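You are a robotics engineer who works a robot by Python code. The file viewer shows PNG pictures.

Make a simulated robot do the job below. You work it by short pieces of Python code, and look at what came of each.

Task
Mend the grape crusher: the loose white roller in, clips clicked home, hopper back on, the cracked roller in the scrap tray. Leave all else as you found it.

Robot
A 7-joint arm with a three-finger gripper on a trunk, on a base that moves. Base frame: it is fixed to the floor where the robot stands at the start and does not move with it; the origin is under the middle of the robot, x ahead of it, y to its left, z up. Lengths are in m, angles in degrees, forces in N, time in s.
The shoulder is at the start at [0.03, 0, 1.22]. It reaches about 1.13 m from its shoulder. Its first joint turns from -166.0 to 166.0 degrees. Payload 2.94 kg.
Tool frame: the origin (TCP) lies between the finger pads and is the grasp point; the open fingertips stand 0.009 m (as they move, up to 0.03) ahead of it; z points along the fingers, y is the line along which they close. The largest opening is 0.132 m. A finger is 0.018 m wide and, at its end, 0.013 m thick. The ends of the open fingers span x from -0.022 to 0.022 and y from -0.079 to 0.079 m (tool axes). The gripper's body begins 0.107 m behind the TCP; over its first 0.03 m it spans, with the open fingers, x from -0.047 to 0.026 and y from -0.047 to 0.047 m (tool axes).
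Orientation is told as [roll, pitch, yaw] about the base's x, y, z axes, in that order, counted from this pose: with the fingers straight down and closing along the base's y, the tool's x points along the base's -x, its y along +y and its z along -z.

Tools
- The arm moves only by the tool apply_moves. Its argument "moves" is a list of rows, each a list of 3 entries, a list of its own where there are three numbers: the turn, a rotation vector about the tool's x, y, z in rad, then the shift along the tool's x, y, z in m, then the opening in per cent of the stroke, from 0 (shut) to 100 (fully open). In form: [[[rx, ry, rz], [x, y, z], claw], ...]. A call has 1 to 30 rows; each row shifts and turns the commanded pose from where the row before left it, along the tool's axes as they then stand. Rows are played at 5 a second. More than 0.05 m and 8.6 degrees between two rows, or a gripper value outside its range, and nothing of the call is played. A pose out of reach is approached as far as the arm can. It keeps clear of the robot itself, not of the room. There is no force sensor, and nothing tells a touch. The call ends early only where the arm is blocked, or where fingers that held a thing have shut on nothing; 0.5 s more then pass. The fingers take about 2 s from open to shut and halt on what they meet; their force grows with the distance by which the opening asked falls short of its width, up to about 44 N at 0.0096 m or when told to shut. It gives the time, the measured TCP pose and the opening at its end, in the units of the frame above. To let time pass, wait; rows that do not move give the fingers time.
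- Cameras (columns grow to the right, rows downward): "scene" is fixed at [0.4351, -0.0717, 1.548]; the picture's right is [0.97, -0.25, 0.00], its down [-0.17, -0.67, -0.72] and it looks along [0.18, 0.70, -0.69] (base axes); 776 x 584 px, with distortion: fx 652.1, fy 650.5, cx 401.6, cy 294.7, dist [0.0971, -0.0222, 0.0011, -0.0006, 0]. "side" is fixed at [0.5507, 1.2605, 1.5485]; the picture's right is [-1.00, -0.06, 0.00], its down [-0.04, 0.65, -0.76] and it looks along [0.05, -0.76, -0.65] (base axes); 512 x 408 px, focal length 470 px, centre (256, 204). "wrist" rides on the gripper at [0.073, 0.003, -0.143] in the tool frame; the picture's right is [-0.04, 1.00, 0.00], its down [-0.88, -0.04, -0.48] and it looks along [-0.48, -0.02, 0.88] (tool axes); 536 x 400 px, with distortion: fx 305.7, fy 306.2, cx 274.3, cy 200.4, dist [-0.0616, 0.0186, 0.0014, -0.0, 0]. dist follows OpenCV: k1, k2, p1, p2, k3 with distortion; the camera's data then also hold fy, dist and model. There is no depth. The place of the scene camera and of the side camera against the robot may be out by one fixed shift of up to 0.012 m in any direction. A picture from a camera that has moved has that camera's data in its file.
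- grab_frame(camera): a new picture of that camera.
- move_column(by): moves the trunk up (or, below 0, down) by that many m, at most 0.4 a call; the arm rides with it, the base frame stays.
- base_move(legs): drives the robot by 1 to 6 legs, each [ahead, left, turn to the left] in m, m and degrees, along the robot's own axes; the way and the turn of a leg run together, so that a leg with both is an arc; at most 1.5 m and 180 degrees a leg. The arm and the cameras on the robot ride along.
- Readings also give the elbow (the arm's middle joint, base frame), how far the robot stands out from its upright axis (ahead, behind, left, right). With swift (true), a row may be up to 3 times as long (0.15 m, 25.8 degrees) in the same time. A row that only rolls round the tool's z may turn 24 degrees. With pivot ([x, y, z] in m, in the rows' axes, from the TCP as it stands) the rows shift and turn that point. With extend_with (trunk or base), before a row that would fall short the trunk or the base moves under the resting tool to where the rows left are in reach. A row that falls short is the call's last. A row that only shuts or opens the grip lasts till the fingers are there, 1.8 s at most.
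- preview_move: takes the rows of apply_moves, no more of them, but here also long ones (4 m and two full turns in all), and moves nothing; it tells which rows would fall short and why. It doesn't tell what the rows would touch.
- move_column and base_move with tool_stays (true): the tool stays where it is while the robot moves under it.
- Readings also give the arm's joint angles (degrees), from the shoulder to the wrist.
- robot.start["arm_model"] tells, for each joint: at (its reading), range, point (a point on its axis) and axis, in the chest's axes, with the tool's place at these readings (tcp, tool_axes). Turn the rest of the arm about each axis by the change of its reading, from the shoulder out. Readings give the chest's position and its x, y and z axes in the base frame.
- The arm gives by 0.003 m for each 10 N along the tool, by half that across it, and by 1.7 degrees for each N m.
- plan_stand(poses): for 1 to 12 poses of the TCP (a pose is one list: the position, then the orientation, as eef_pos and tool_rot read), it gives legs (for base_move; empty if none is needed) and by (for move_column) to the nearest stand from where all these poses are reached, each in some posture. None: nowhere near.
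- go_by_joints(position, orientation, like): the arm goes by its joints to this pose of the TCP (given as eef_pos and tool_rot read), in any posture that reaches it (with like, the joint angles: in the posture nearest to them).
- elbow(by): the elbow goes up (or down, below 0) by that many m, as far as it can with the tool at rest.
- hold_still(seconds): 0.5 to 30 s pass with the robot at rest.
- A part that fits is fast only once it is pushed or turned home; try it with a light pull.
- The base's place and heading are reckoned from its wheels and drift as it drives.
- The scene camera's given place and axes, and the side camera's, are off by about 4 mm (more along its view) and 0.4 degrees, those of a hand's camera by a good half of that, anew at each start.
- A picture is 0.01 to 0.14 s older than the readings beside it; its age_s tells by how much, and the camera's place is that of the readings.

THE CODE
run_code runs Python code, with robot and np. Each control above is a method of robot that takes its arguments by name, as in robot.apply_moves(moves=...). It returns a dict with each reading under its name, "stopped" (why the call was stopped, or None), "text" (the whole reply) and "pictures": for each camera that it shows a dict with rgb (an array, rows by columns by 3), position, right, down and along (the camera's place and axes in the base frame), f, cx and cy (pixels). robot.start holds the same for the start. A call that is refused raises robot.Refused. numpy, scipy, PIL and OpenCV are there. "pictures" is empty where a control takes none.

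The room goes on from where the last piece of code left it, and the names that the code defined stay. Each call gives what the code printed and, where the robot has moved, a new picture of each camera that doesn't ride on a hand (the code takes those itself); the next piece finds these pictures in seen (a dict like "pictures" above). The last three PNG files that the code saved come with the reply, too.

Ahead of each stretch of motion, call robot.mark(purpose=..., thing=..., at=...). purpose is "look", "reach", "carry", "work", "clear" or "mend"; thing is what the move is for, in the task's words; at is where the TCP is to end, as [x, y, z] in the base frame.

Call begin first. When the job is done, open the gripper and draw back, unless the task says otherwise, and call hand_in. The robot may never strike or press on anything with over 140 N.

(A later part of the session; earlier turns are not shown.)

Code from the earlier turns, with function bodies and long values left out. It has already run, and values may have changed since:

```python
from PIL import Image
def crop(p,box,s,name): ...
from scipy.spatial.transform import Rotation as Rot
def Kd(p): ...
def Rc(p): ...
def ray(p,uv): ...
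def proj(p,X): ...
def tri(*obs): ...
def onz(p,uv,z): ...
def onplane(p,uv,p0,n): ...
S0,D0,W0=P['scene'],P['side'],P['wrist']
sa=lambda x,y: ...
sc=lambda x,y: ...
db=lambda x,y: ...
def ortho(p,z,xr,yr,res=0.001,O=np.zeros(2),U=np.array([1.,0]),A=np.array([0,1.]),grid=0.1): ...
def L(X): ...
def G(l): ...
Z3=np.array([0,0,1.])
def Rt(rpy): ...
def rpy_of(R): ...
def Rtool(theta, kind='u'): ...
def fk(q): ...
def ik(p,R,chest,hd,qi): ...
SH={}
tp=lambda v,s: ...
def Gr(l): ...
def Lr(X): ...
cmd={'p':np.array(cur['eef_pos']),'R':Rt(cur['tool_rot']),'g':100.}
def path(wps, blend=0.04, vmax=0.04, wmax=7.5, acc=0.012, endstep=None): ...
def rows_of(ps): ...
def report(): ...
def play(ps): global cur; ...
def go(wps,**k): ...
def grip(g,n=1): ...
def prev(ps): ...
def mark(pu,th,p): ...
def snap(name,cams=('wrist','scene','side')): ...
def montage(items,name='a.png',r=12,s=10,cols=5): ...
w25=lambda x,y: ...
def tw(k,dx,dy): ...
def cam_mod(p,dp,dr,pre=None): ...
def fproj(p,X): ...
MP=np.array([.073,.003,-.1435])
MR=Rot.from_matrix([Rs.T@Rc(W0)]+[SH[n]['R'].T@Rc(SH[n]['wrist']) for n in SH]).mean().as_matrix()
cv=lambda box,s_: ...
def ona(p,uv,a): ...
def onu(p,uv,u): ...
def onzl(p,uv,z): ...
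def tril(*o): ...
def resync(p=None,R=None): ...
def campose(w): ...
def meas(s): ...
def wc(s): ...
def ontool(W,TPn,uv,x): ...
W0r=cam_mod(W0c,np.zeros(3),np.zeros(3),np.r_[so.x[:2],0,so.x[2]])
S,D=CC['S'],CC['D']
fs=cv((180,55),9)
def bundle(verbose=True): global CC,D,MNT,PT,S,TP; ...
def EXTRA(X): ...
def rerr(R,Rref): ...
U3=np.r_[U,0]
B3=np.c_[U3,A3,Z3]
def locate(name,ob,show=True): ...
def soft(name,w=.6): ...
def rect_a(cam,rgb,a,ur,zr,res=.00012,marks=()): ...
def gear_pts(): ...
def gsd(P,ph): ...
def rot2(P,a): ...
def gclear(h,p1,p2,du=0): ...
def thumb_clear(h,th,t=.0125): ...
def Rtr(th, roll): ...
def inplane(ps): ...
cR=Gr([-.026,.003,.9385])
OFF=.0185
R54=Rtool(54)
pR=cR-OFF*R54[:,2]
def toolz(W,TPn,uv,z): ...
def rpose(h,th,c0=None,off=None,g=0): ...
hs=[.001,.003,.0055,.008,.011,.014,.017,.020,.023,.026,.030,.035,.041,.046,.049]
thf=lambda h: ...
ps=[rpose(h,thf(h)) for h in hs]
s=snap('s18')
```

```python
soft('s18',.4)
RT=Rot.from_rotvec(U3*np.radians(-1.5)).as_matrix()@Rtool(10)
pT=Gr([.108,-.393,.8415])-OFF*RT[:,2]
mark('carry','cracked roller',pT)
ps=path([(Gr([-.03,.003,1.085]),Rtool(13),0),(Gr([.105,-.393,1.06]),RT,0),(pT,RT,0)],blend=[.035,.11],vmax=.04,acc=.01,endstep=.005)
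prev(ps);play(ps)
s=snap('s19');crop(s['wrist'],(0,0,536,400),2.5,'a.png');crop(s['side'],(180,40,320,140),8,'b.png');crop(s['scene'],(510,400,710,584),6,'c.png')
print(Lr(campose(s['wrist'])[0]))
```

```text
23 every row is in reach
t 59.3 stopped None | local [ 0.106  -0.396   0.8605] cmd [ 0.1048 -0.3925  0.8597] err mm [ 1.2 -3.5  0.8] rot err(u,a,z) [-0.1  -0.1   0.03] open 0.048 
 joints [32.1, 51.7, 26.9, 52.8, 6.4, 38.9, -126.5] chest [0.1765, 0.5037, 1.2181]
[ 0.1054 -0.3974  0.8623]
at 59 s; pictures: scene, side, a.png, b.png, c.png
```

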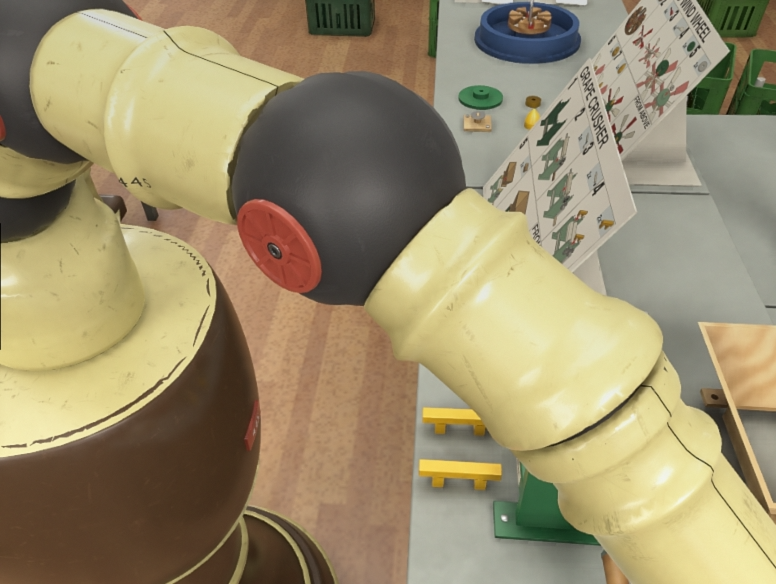

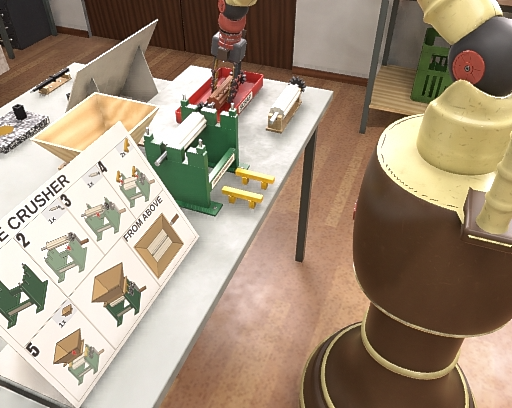

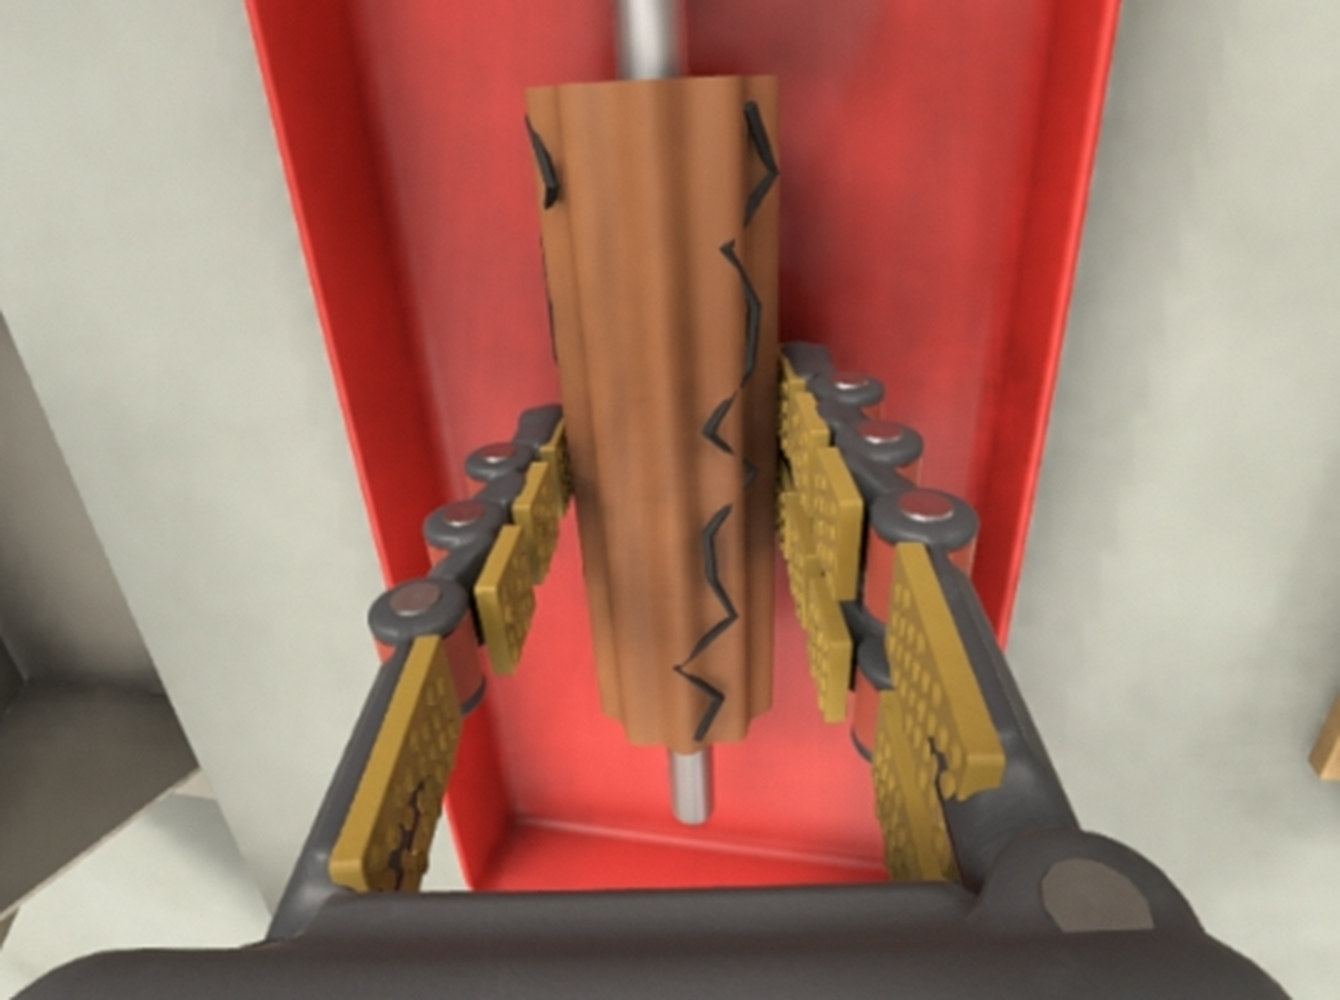

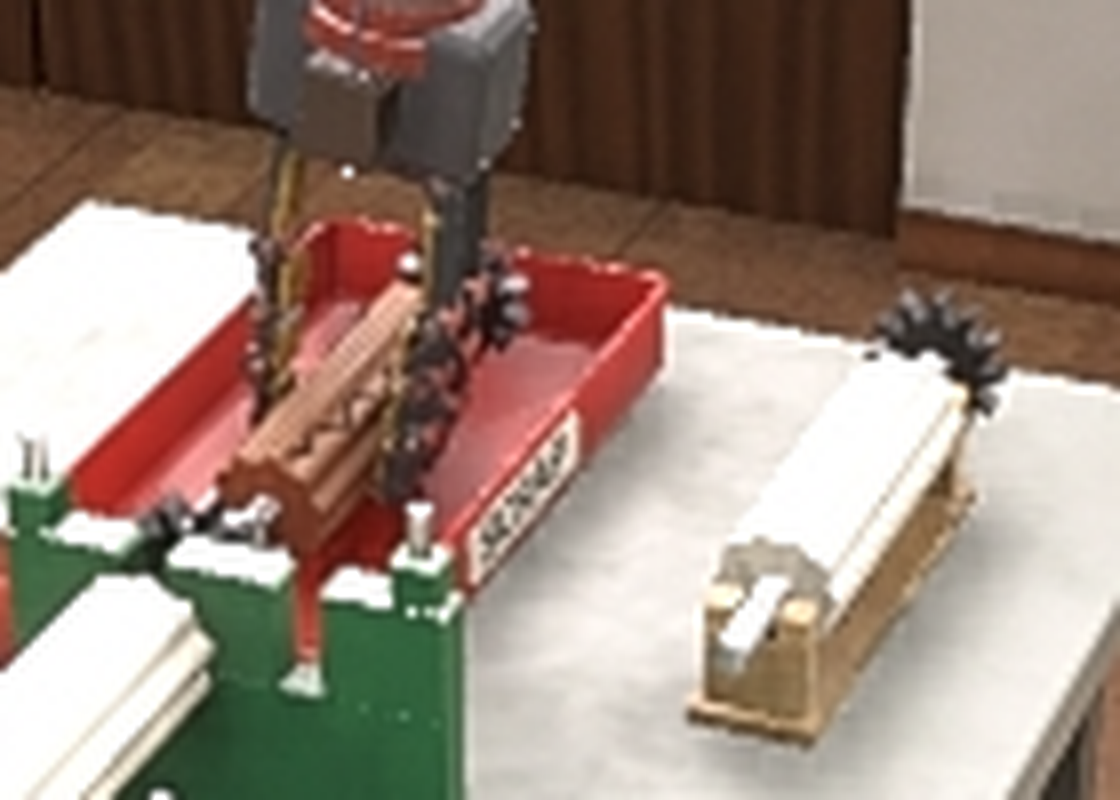

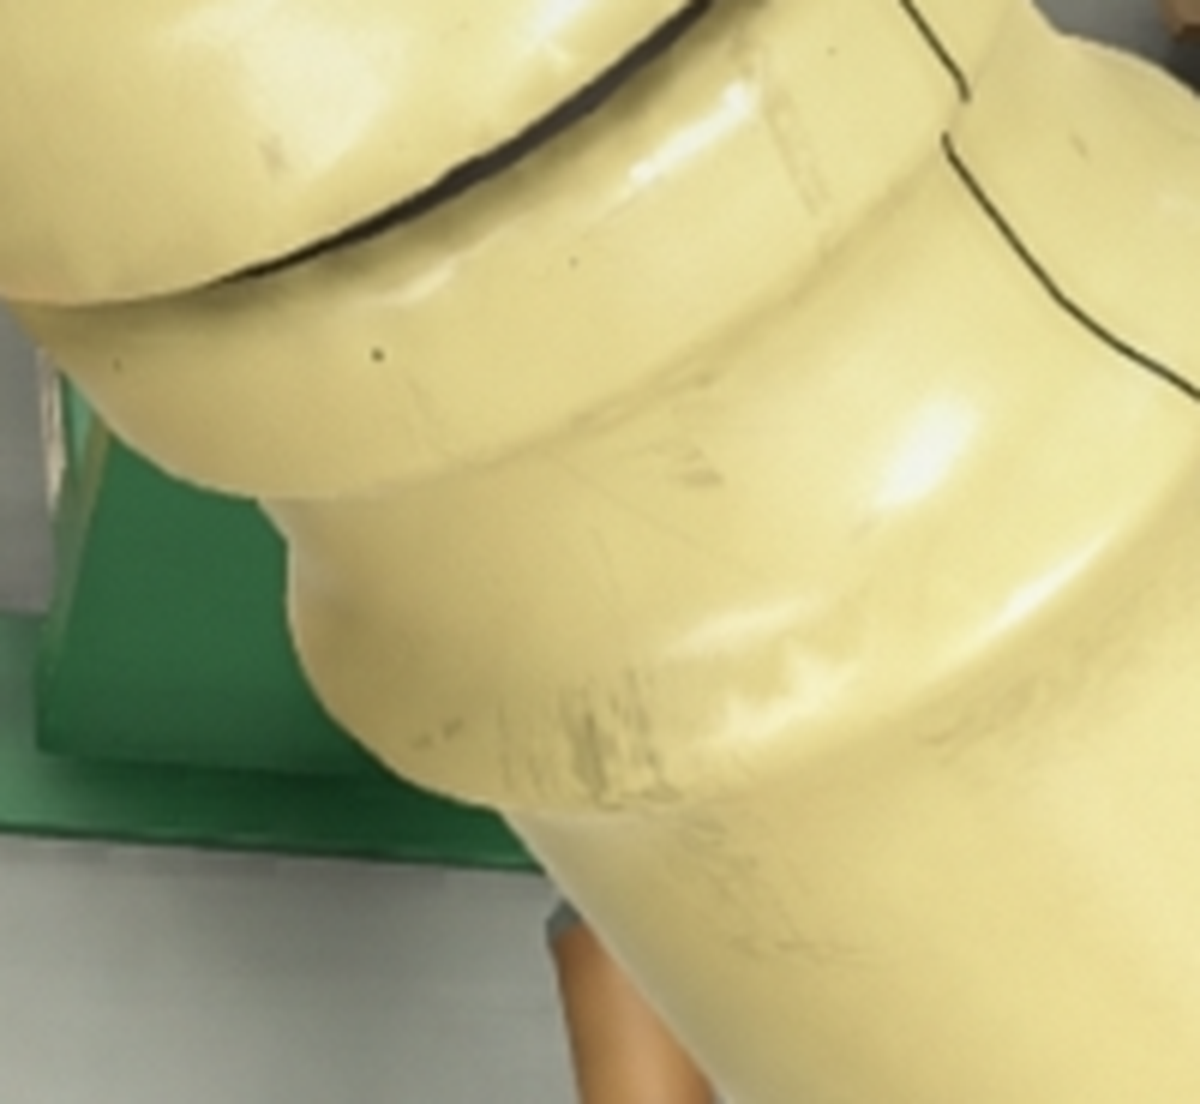

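```python
avg=np.mean([SH[k]['side']['rgb'].astype(float) for k in('s5','s6','s7','s8','s9','s10','s12','s13','s14','s18','s19')],0).astype('u1')
i1=rect_a(D,avg,-.501,(-.146,-.056),(.812,.902),res=.00015,marks=[(-.101,.857,.030)])
i2=rect_a(D,(255*(avg/255.)**3).astype('u1'),-.316,(-.146,-.056),(.812,.902),res=.00015,marks=[(-.101,.857,.025)])
i3=rect_a(CC['s14'],(255*(SH['s14']['wrist']['rgb']/255.)**3).astype('u1'),-.316,(-.146,-.056),(.812,.902),res=.00015,marks=[(-.101,.857,.025)])
i4=rect_a(S,SH['s18']['scene']['rgb'],-.124,(-.019,.071),(.8935,.9835),res=.00015,marks=[(.026,.9385,.030)])
n=min(i.shape[0] for i in(i1,i2,i3,i4));m=min(i.shape[1] for i in(i1,i2,i3,i4))
Image.fromarray(np.vstack([np.hstack([i1[:n,:m],i2[:n,:m]]),np.hstack([i3[:n,:m],i4[:n,:m]])])).save('a.png')
```

```text
at 59 s; pictures: a.png
```

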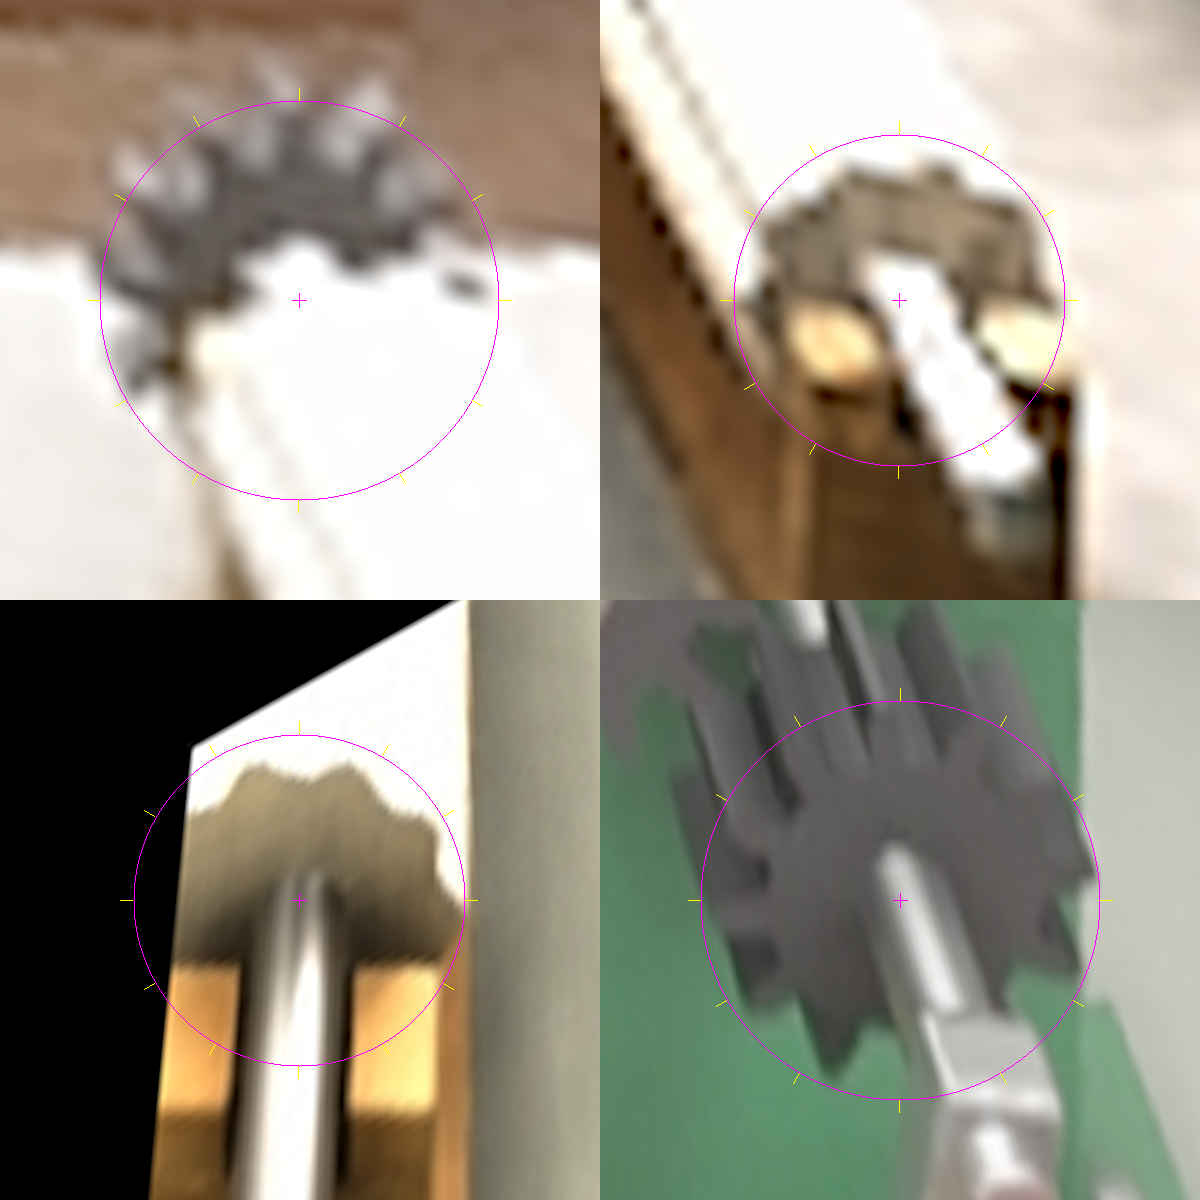

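```python
pT2=pT-.003*Z3
mark('carry','cracked roller',pT2)
play([(pT-.002*Z3,RT,0),(pT2,RT,0)])
mark('clear','cracked roller',pT2+.07*Z3)
grip(52)
resync(cmd['p']+B3@np.array([.0008,-.003,.001]),cmd['R'])
R00=Rtool(0);pN=Gr([-.101,-.388,.854])-OFF*R00[:,2]
mark('reach','white roller',pN)
ps=path([(cmd['p']-.105*RT[:,2],RT,52),(pN+.095*Z3,R00,54),(pN+.05*Z3,R00,54)],blend=[.05,.045],vmax=.035,acc=.01,endstep=.008)
prev(ps);play(ps)
s=snap('s20');crop(s['wrist'],(0,0,536,400),2.5,'a.png');crop(s['side'],(180,40,320,140),8,'b.png')
print(Lr(campose(s['wrist'])[0]),rerr(campose(s['wrist'])[1],R00))
```

```text
t 60.7 stopped None | local [ 0.1043 -0.3934  0.8598] cmd [ 0.1048 -0.3925  0.8567] err mm [-0.5 -0.9  3.1] rot err(u,a,z) [-0.1  -0.1   0.03] open 0.048 
 joints [31.9, 50.6, 29.8, 50.9, 6.3, 39.1, -126.3] chest [0.1764, 0.5041, 1.218]
t 61.7 stopped None | local [ 0.1048 -0.3938  0.8599] cmd [ 0.1048 -0.3925  0.8567] err mm [ 0.  -1.2  3.2] rot err(u,a,z) [-0.    0.    0.03] open 0.069 
 joints [31.9, 50.9, 29.6, 50.6, 6.3, 39.3, -126.2] chest [0.1751, 0.504, 1.2196]
13 every row is in reach
t 64.8 stopped None | local [-0.1025 -0.3862  0.9249] cmd [-0.101  -0.388   0.9225] err mm [-1.5  1.8  2.4] rot err(u,a,z) [-0.2  -0.3   0.13] open 0.0719 
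 joints [39.7, 24.8, 40.6, 75.5, 0.2, 38.5, -129.6] chest [0.1749, 0.5042, 1.2184]
[-0.1017 -0.386   0.9249] [-0.12 -0.28  0.18]
at 65 s; pictures: scene, side, a.png, b.png
```

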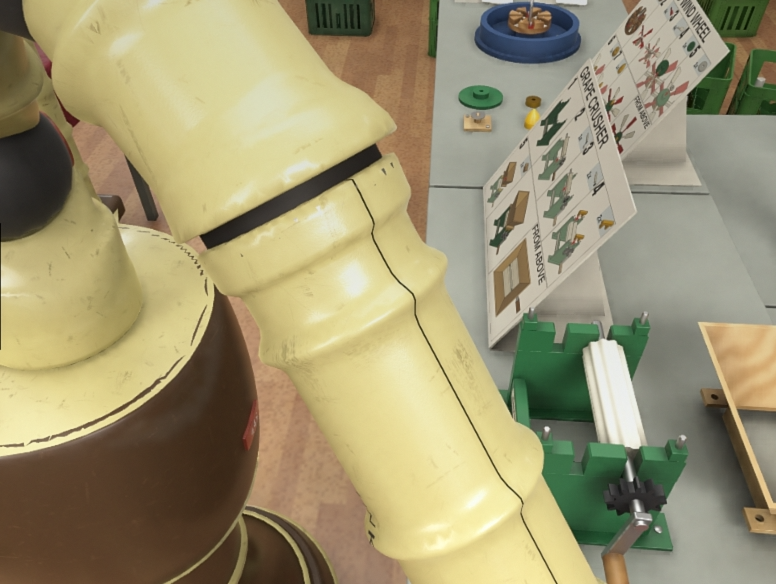

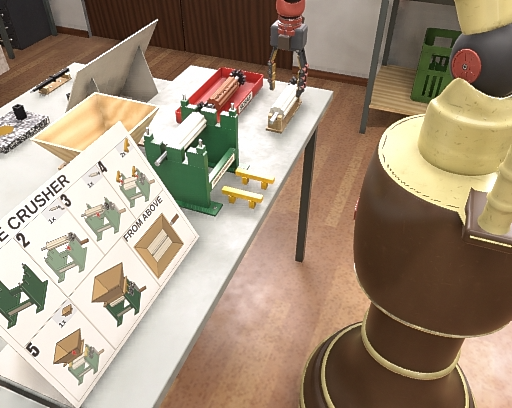

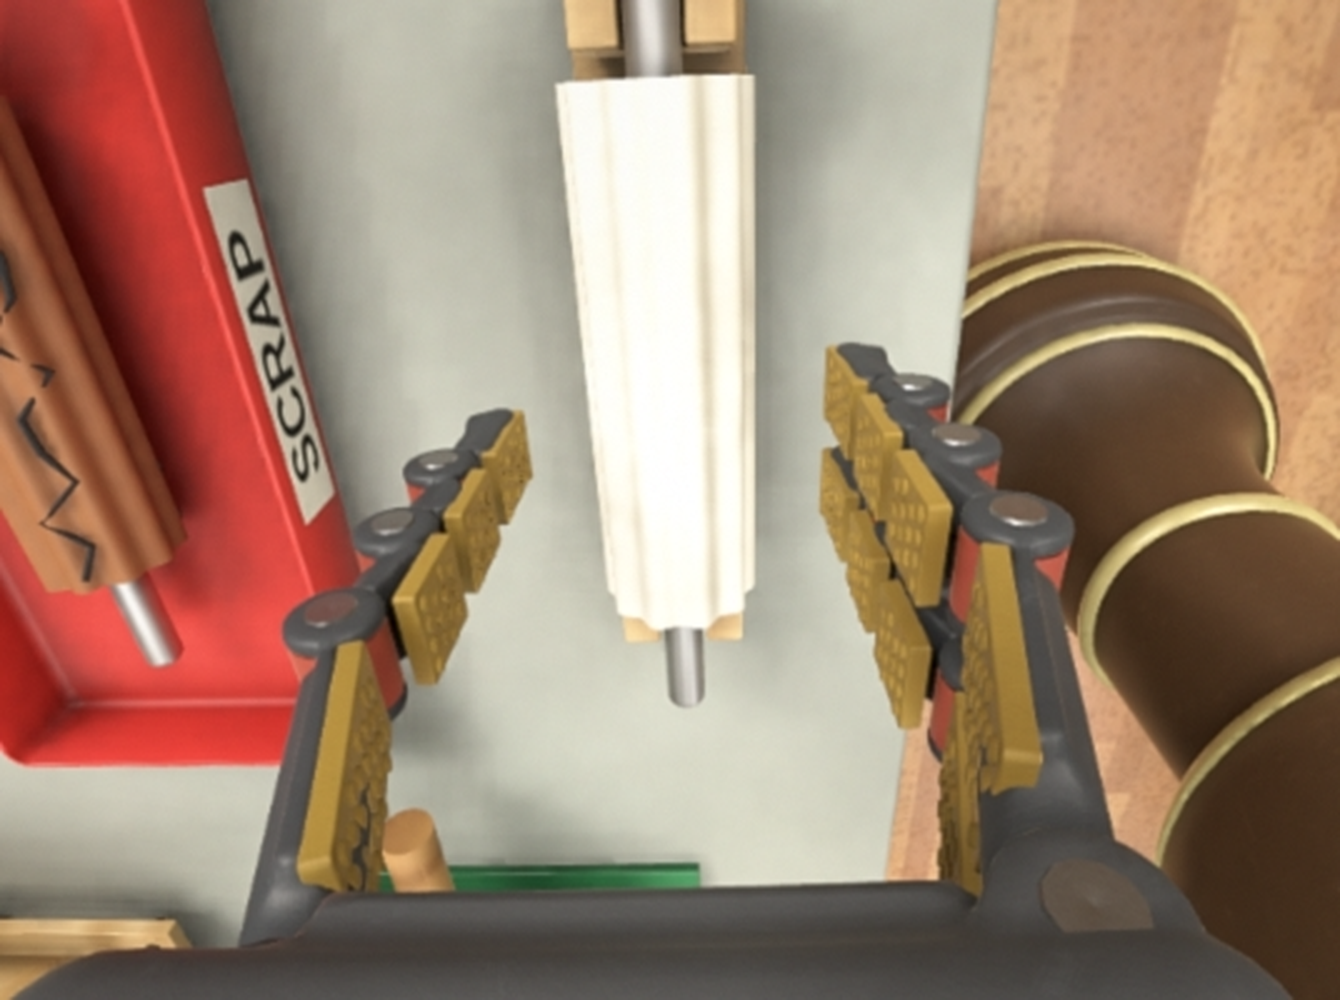

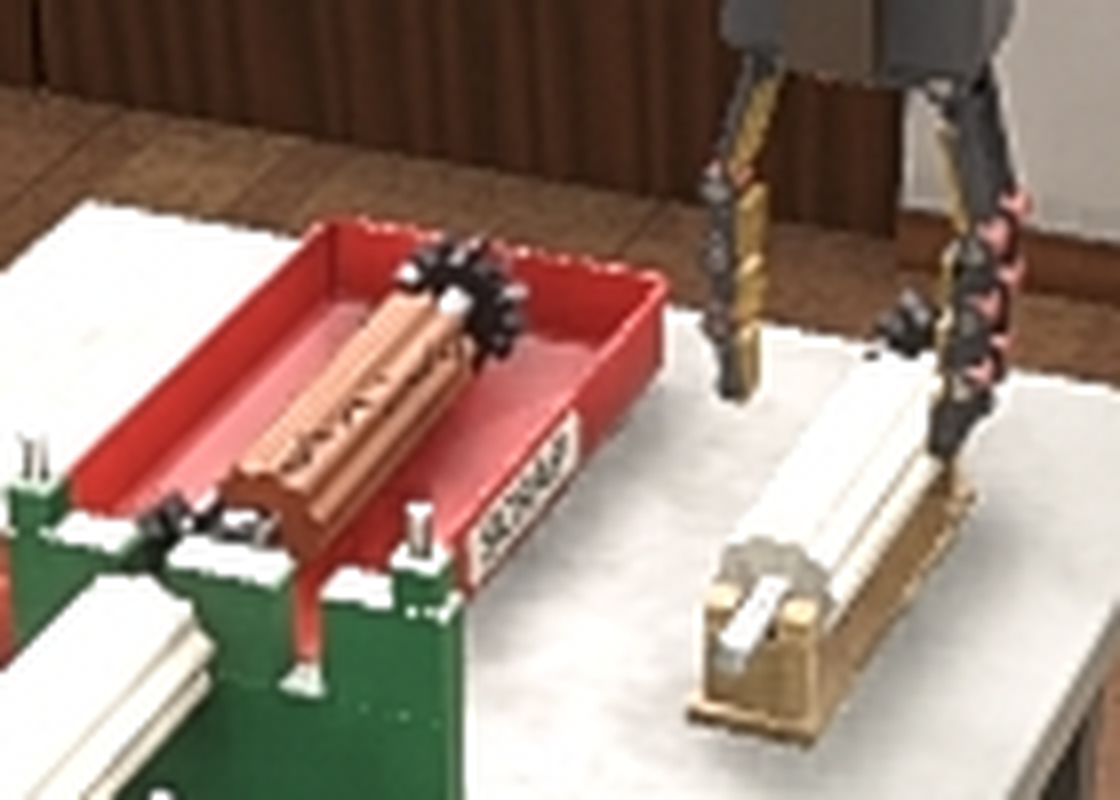

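```python
Q=Rot.from_rotvec(MNT[3:]).as_matrix()@MR
WT=dict(W0);WT.update(position=MP+MNT[:3],right=Q[:,0],down=Q[:,1],along=Q[:,2])
tz=lambda uv,z:onplane(WT,w25(*uv),[0,0,z],np.array([0,0,1.]))
for z in(.066,.069,.072):print(z,[tz(uv,z)[:2] for uv in[(556,85),(754,75),(609,594),(756,586),(686,697),(652,30)]])
for z in(.009,.012):print('old',z,[tz(uv,z)[:2] for uv in[(525,90),(779,75),(602,715),(772,711)]],tz((693,812),z+.0075),tz((651,30),z+.0075))
print(tril((wc(SH['s20']),w25(686,697)),(CC['s14'],w25(196,48)),(CC['s13'],w25(126,44))))
```

```text
0.066 [array([ 0.0784, -0.026 ]), array([0.0785, 0.0224]), array([-0.0727, -0.0264]), array([-0.0715,  0.0227]), array([-0.1193, -0.0026]), array([ 0.0892, -0.0018])]
0.069 [array([ 0.0785, -0.0265]), array([0.0786, 0.0226]), array([-0.0748, -0.0269]), array([-0.0736,  0.023 ]), array([-0.1221, -0.0027]), array([ 0.0894, -0.0019])]
0.072 [array([ 0.0785, -0.027 ]), array([0.0786, 0.0228]), array([-0.0769, -0.0273]), array([-0.0757,  0.0232]), array([-0.1249, -0.0028]), array([ 0.0896, -0.0021])]
old 0.009 [array([ 0.077, -0.023]), array([0.0774, 0.0224]), array([-0.0721, -0.0231]), array([-0.0725,  0.0226])] [-0.1208 -0.0004  0.0165] [ 0.0858 -0.0002  0.0165]
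old 0.012 [array([ 0.077 , -0.0235]), array([0.0774, 0.0227]), array([-0.075 , -0.0237]), array([-0.0754,  0.0229])] [-0.1245 -0.0005  0.0195] [ 0.086  -0.0003  0.0195]
(array([-0.0998, -0.265 ,  0.8568]), [0.0007, 0.0009, 0.0004])
at 65 s; pictures: none, as the robot has not moved
```

```python
pN=cmd['p']+cmd['R']@np.array([.001,-.0013,.048])
mark('reach','white roller',pN)
play(path([(pN,R00,47)],vmax=.018,acc=.008,endstep=.005)+[(pN,R00,0)])
s=snap('s21');crop(s['wrist'],(0,0,536,400),2.5,'a.png')
```

```text
t 67.3 stopped None | local [-0.0993 -0.3871  0.8741] cmd [-0.0997 -0.389   0.8745] err mm [ 0.4  1.9 -0.4] rot err(u,a,z) [-0.2   0.2   0.13] open 0.0481 
 joints [39.4, 29.8, 41.5, 72.9, -0.3, 35.6, -128.8] chest [0.1748, 0.5043, 1.2184]
at 67 s; pictures: scene, side, a.png
```

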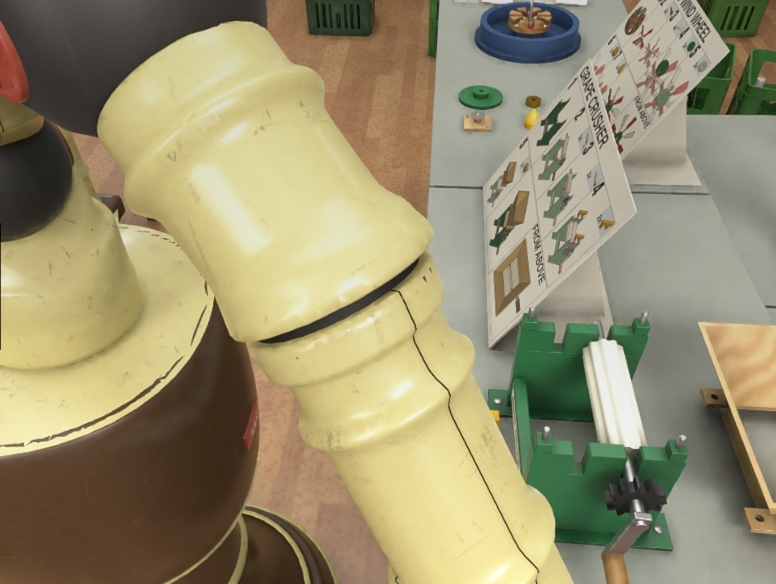

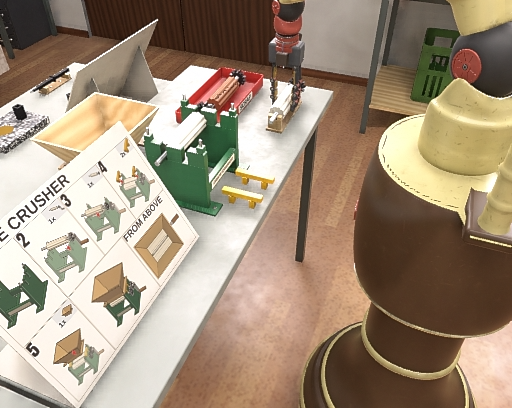

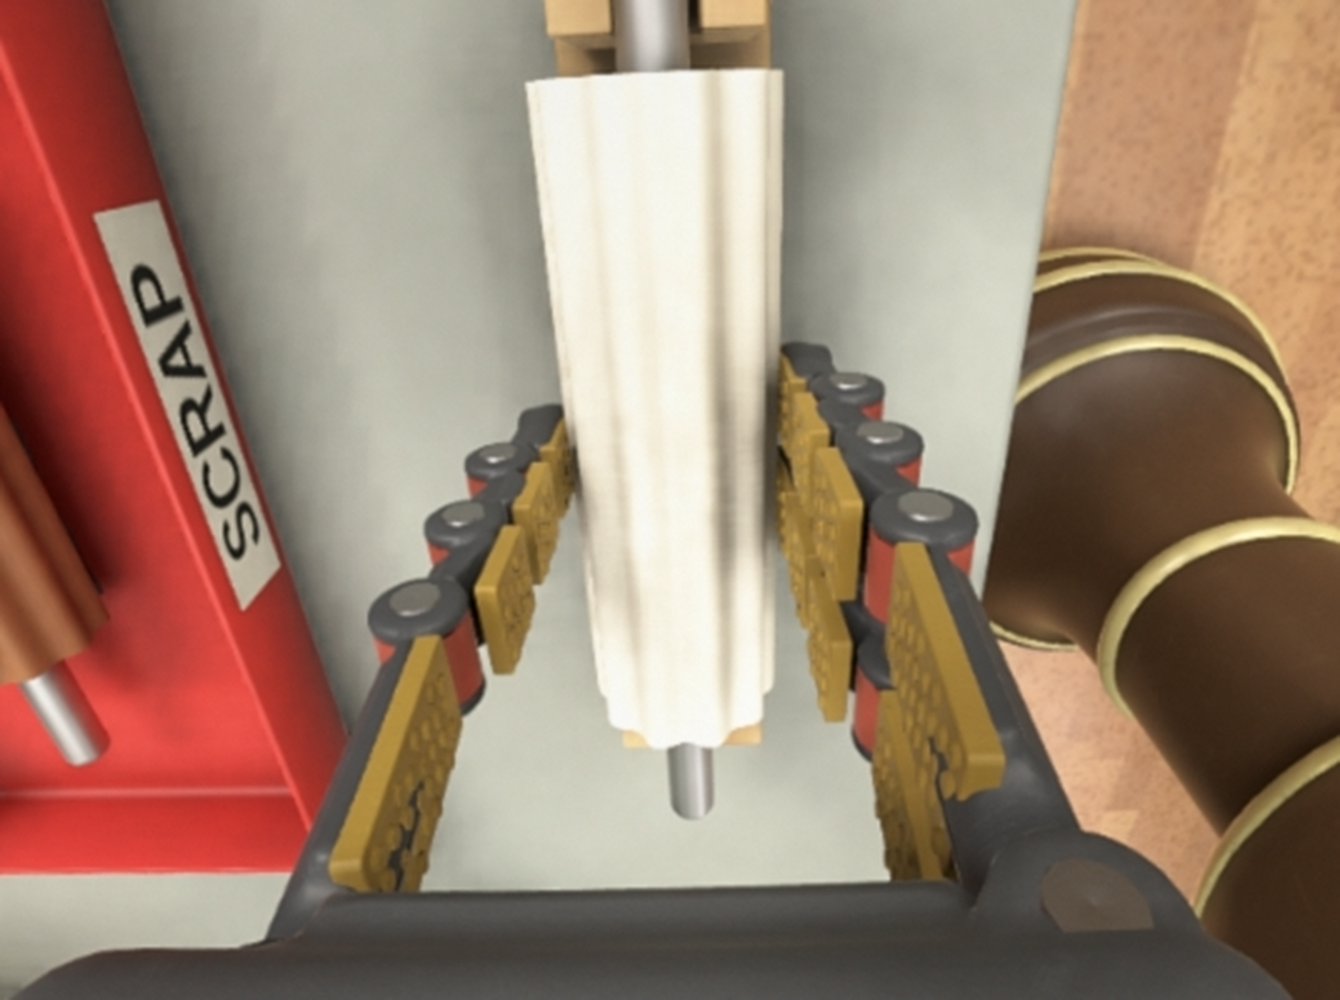

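```python
print([tz(uv,.018)[:2] for uv in[(525,82),(783,70),(599,695),(774,689),(692,807),(652,30)]])
resync(cmd['p']+B3@np.array([0,.0015,.0005]),cmd['R'])
offN=np.array([.003,-.0003,.018]);cS=Gr([-.026,0,.9385])
pe,Re,_=rpose(.062,14,cS,offN)
mark('carry','white roller',rpose(0,60,cS,offN)[0])
top=cmd['p'].copy();top[2]=pe[2]+.062
ps=path([(top,Rtool(2),0),(pe+.062*Z3,Rtool(13),0),(pe,Re,0)],blend=[.13,.04],vmax=.04,acc=.008,endstep=.008)
prev(ps);play(ps)
s=snap('s22');crop(s['wrist'],(0,0,536,400),2.5,'a.png');crop(s['scene'],(490,290,700,584),4,'b.png')
```

```text
[array([ 0.0785, -0.0245]), array([0.0784, 0.0241]), array([-0.0732, -0.025 ]), array([-0.073,  0.024]), array([-0.1204, -0.0007]), array([ 0.0859, -0.    ])]
21 every row is in reach
t 72.5 stopped None | local [-0.0305  0.0043  1.0176] cmd [-0.0306  0.003   1.0179] err mm [ 0.2  1.3 -0.3] rot err(u,a,z) [ 0.    0.1  -0.07] open 0.0481 
 joints [0.3, 1.1, 44.7, 96.6, 0.0, 23.5, -89.8] chest [0.1744, 0.5087, 1.2193]
at 73 s; pictures: scene, side, a.png, b.png
```

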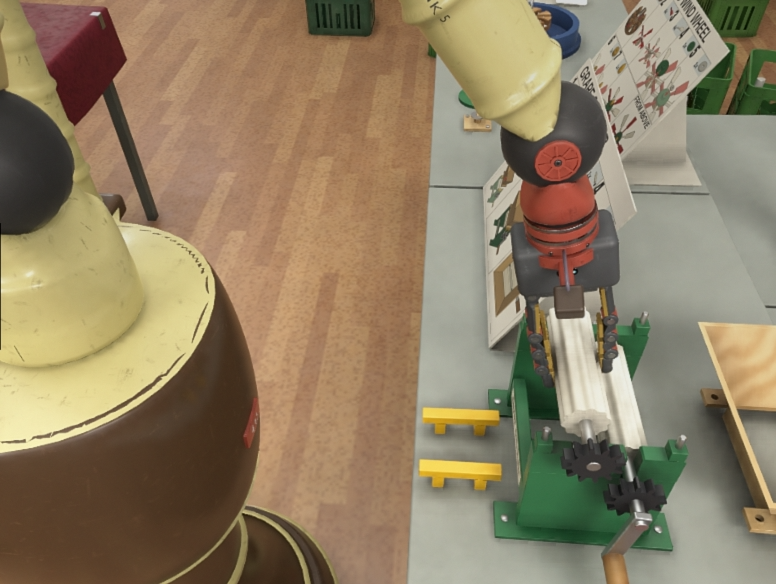

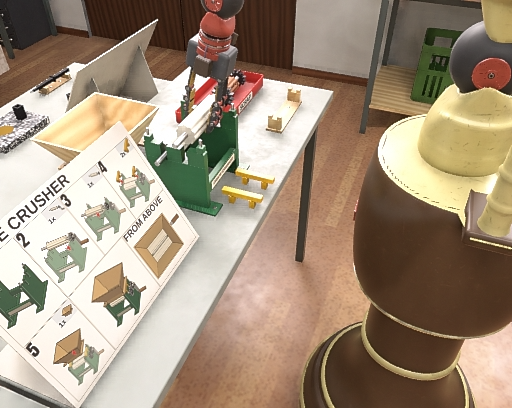

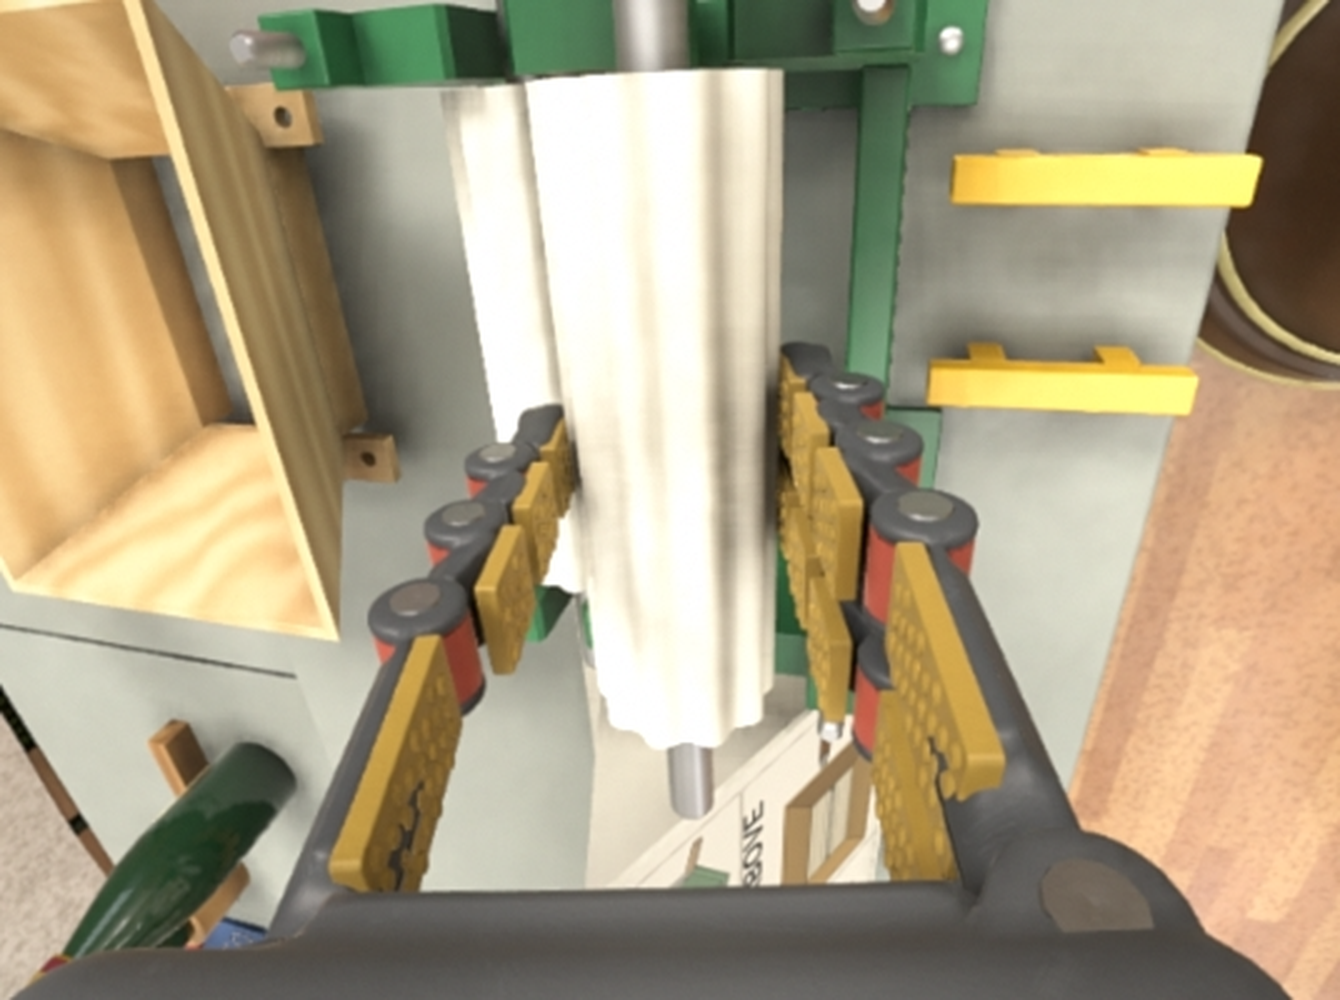

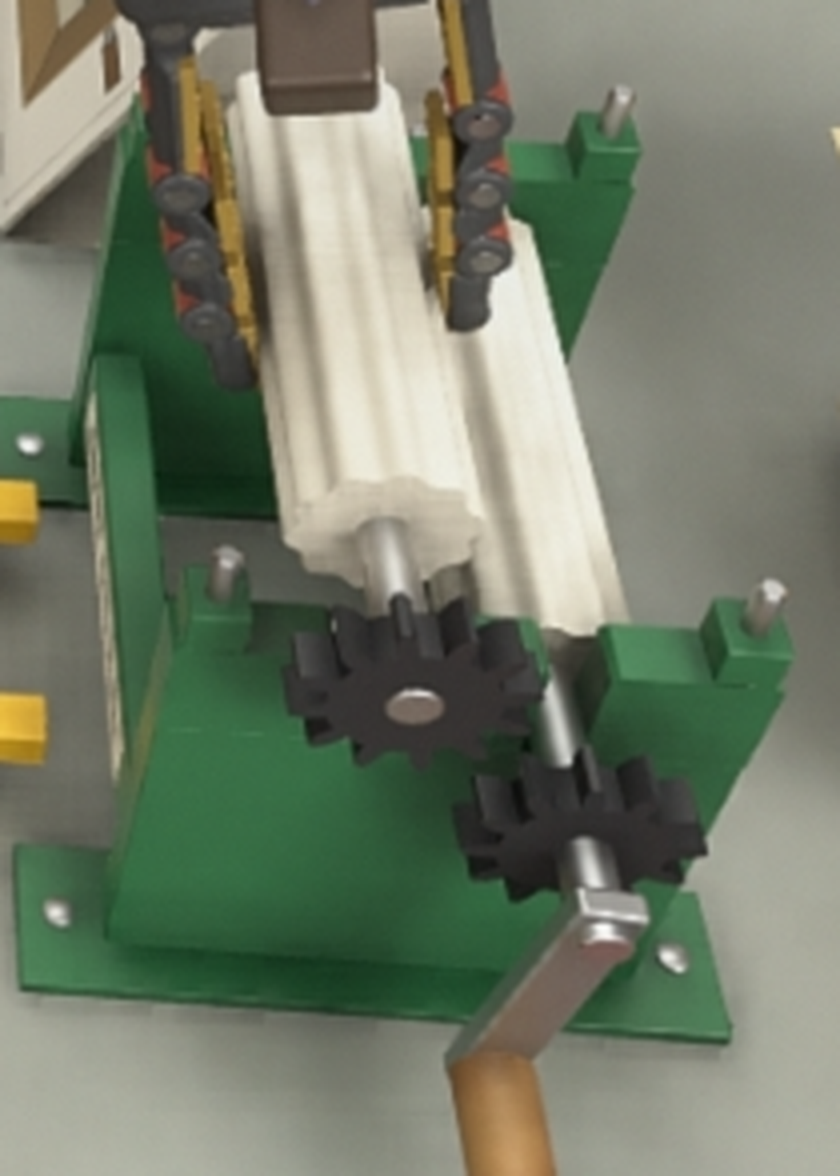

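```python
W=locate('s22',{'screw-y-x':w25(950,40),'pinC':w25(241,47),'pinD':w25(871,3),'pinA':w25(830,732),'foot3':w25(976,103),'foot2':w25(941,412)})
p_,R_=TP['s22']
print('roller ends',Lr(p_+R_@[.0785,-.0002,.018]),Lr(p_+R_@[-.0725,-.0007,.018]))
print('plate inner',[onzl(W,w25(*uv),z) for uv,z in[((400,82),.970),((290,87),.983),((810,57),.970),((870,49),.983)]],'slot',[onzl(W,w25(*uv),.970) for uv in[(728,30),(436,10),(444,75),(510,30)]])
print('s18 plate',[onzl(CC['s18'],w25(*uv),z) for uv,z in[((380,94),.970),((275,102),.983)]])
print('+a plate inner s14',[onzl(CC['s14'],w25(*uv),.970) for uv in[(1272,300),(1250,412),(1222,458)]],'s9',[onzl(CC['s9'],w25(*uv),z) for uv,z in[((608,150),.983),((686,150),.983)]],'-a s13',[onzl(CC['s13'],w25(*uv),z) for uv,z in[((614,150),.983),((693,150),.983)]])
ce=Lr(p_+R_@[.127,0,.018]);print('gear c',ce,'scene',ona(S,cv((490,290),4)(415,706),-.1255))
im=rect_a(S,s['scene']['rgb'],-.1235,(-.07,.07),(.895,1.04),res=.00013,marks=[(ce[0],ce[2],.030),(.026,.9385,.030)]);Image.fromarray(im).save('a.png')
```

```text
s22 tool [-0.0299  0.0038  1.0166] vs cmd mm [ 0.7  0.8 -1.3] rot [0.2  0.27 0.01] res [ 0.1  0.4  0.1  0.7  0.  -1.  -0.6 -0.2  0.3  0.7  0.1 -0.6]
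roller ends [-0.0255 -0.0746  0.9989] [-0.025   0.0764  0.9995]
plate inner [array([ 0.0466, -0.0772,  0.97  ]), array([ 0.068 , -0.0776,  0.983 ]), array([-0.0517, -0.0771,  0.97  ]), array([-0.0645, -0.0777,  0.983 ])] slot [array([-0.0342, -0.083 ,  0.97  ]), array([ 0.0339, -0.0914,  0.97  ]), array([ 0.0345, -0.078 ,  0.97  ]), array([ 0.016 , -0.0861,  0.97  ])]
s18 plate [array([ 0.047 , -0.0775,  0.97  ]), array([ 0.0657, -0.0773,  0.983 ])]
+a plate inner s14 [array([-0.0184,  0.0903,  0.97  ]), array([0.0167, 0.0945, 0.97  ]), array([0.0324, 0.0901, 0.97  ])] s9 [array([-0.0654,  0.0768,  0.983 ]), array([-0.0648,  0.0921,  0.983 ])] -a s13 [array([-0.0657, -0.0927,  0.983 ]), array([-0.0651, -0.0771,  0.983 ])]
gear c [-0.0256 -0.1231  0.9987] scene [-0.0263 -0.1255  1.0018]
at 73 s; pictures: a.png
```

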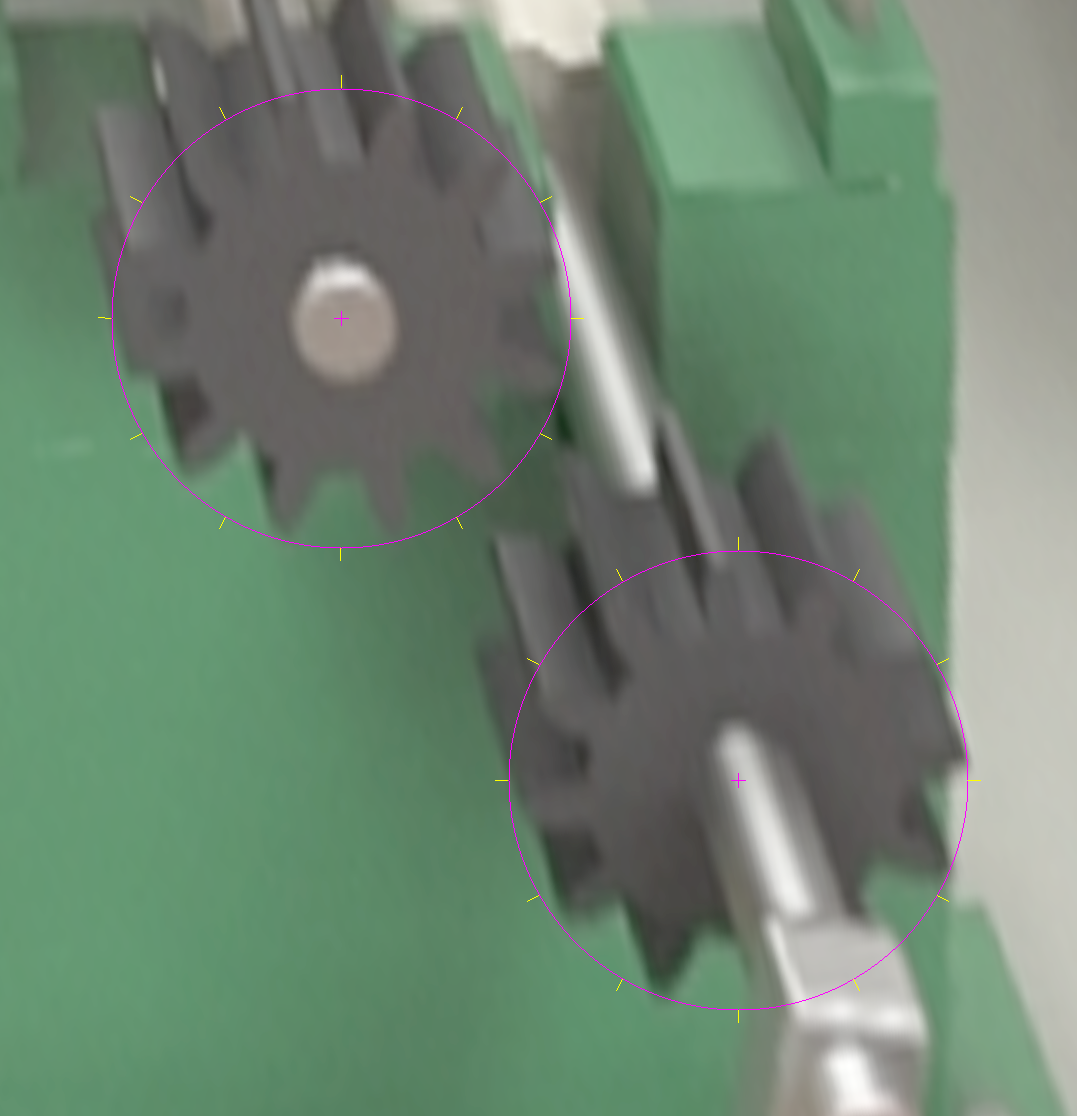

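```python
soft('s22',.7)
thin=lambda h:np.interp(h,[0,.004,.008,.012,.016,.020,.024,.026,.030,.062],[60,53.5,47,40.5,34,28,22,19.5,16.5,14])
mark('work','white roller',rpose(0,60,cS,offN)[0])
play([rpose(h,thin(h),cS,offN) for h in(.059,.055,.050,.044,.038,.033,.030)])
s=snap('s23');crop(s['wrist'],(0,0,536,400),2.5,'a.png');crop(s['scene'],(490,290,700,584),4,'b.png')
Image.fromarray(rect_a(S,s['scene']['rgb'],-.1235,(-.07,.07),(.895,1.02),res=.00013,marks=[(-.026,.9685,.030),(.026,.9385,.030)])).save('c.png')
```

```text
t 74.4 stopped None | local [-0.0308  0.0035  0.9859] cmd [-0.0314  0.003   0.9857] err mm [0.6 0.5 0.2] rot err(u,a,z) [-0.4  -0.4  -0.07] open 0.0481 
 joints [0.1, 1.8, 47.7, 97.6, -1.5, 15.9, -88.3] chest [0.1745, 0.5087, 1.2193]
at 74 s; pictures: scene, side, a.png, b.png, c.png
```

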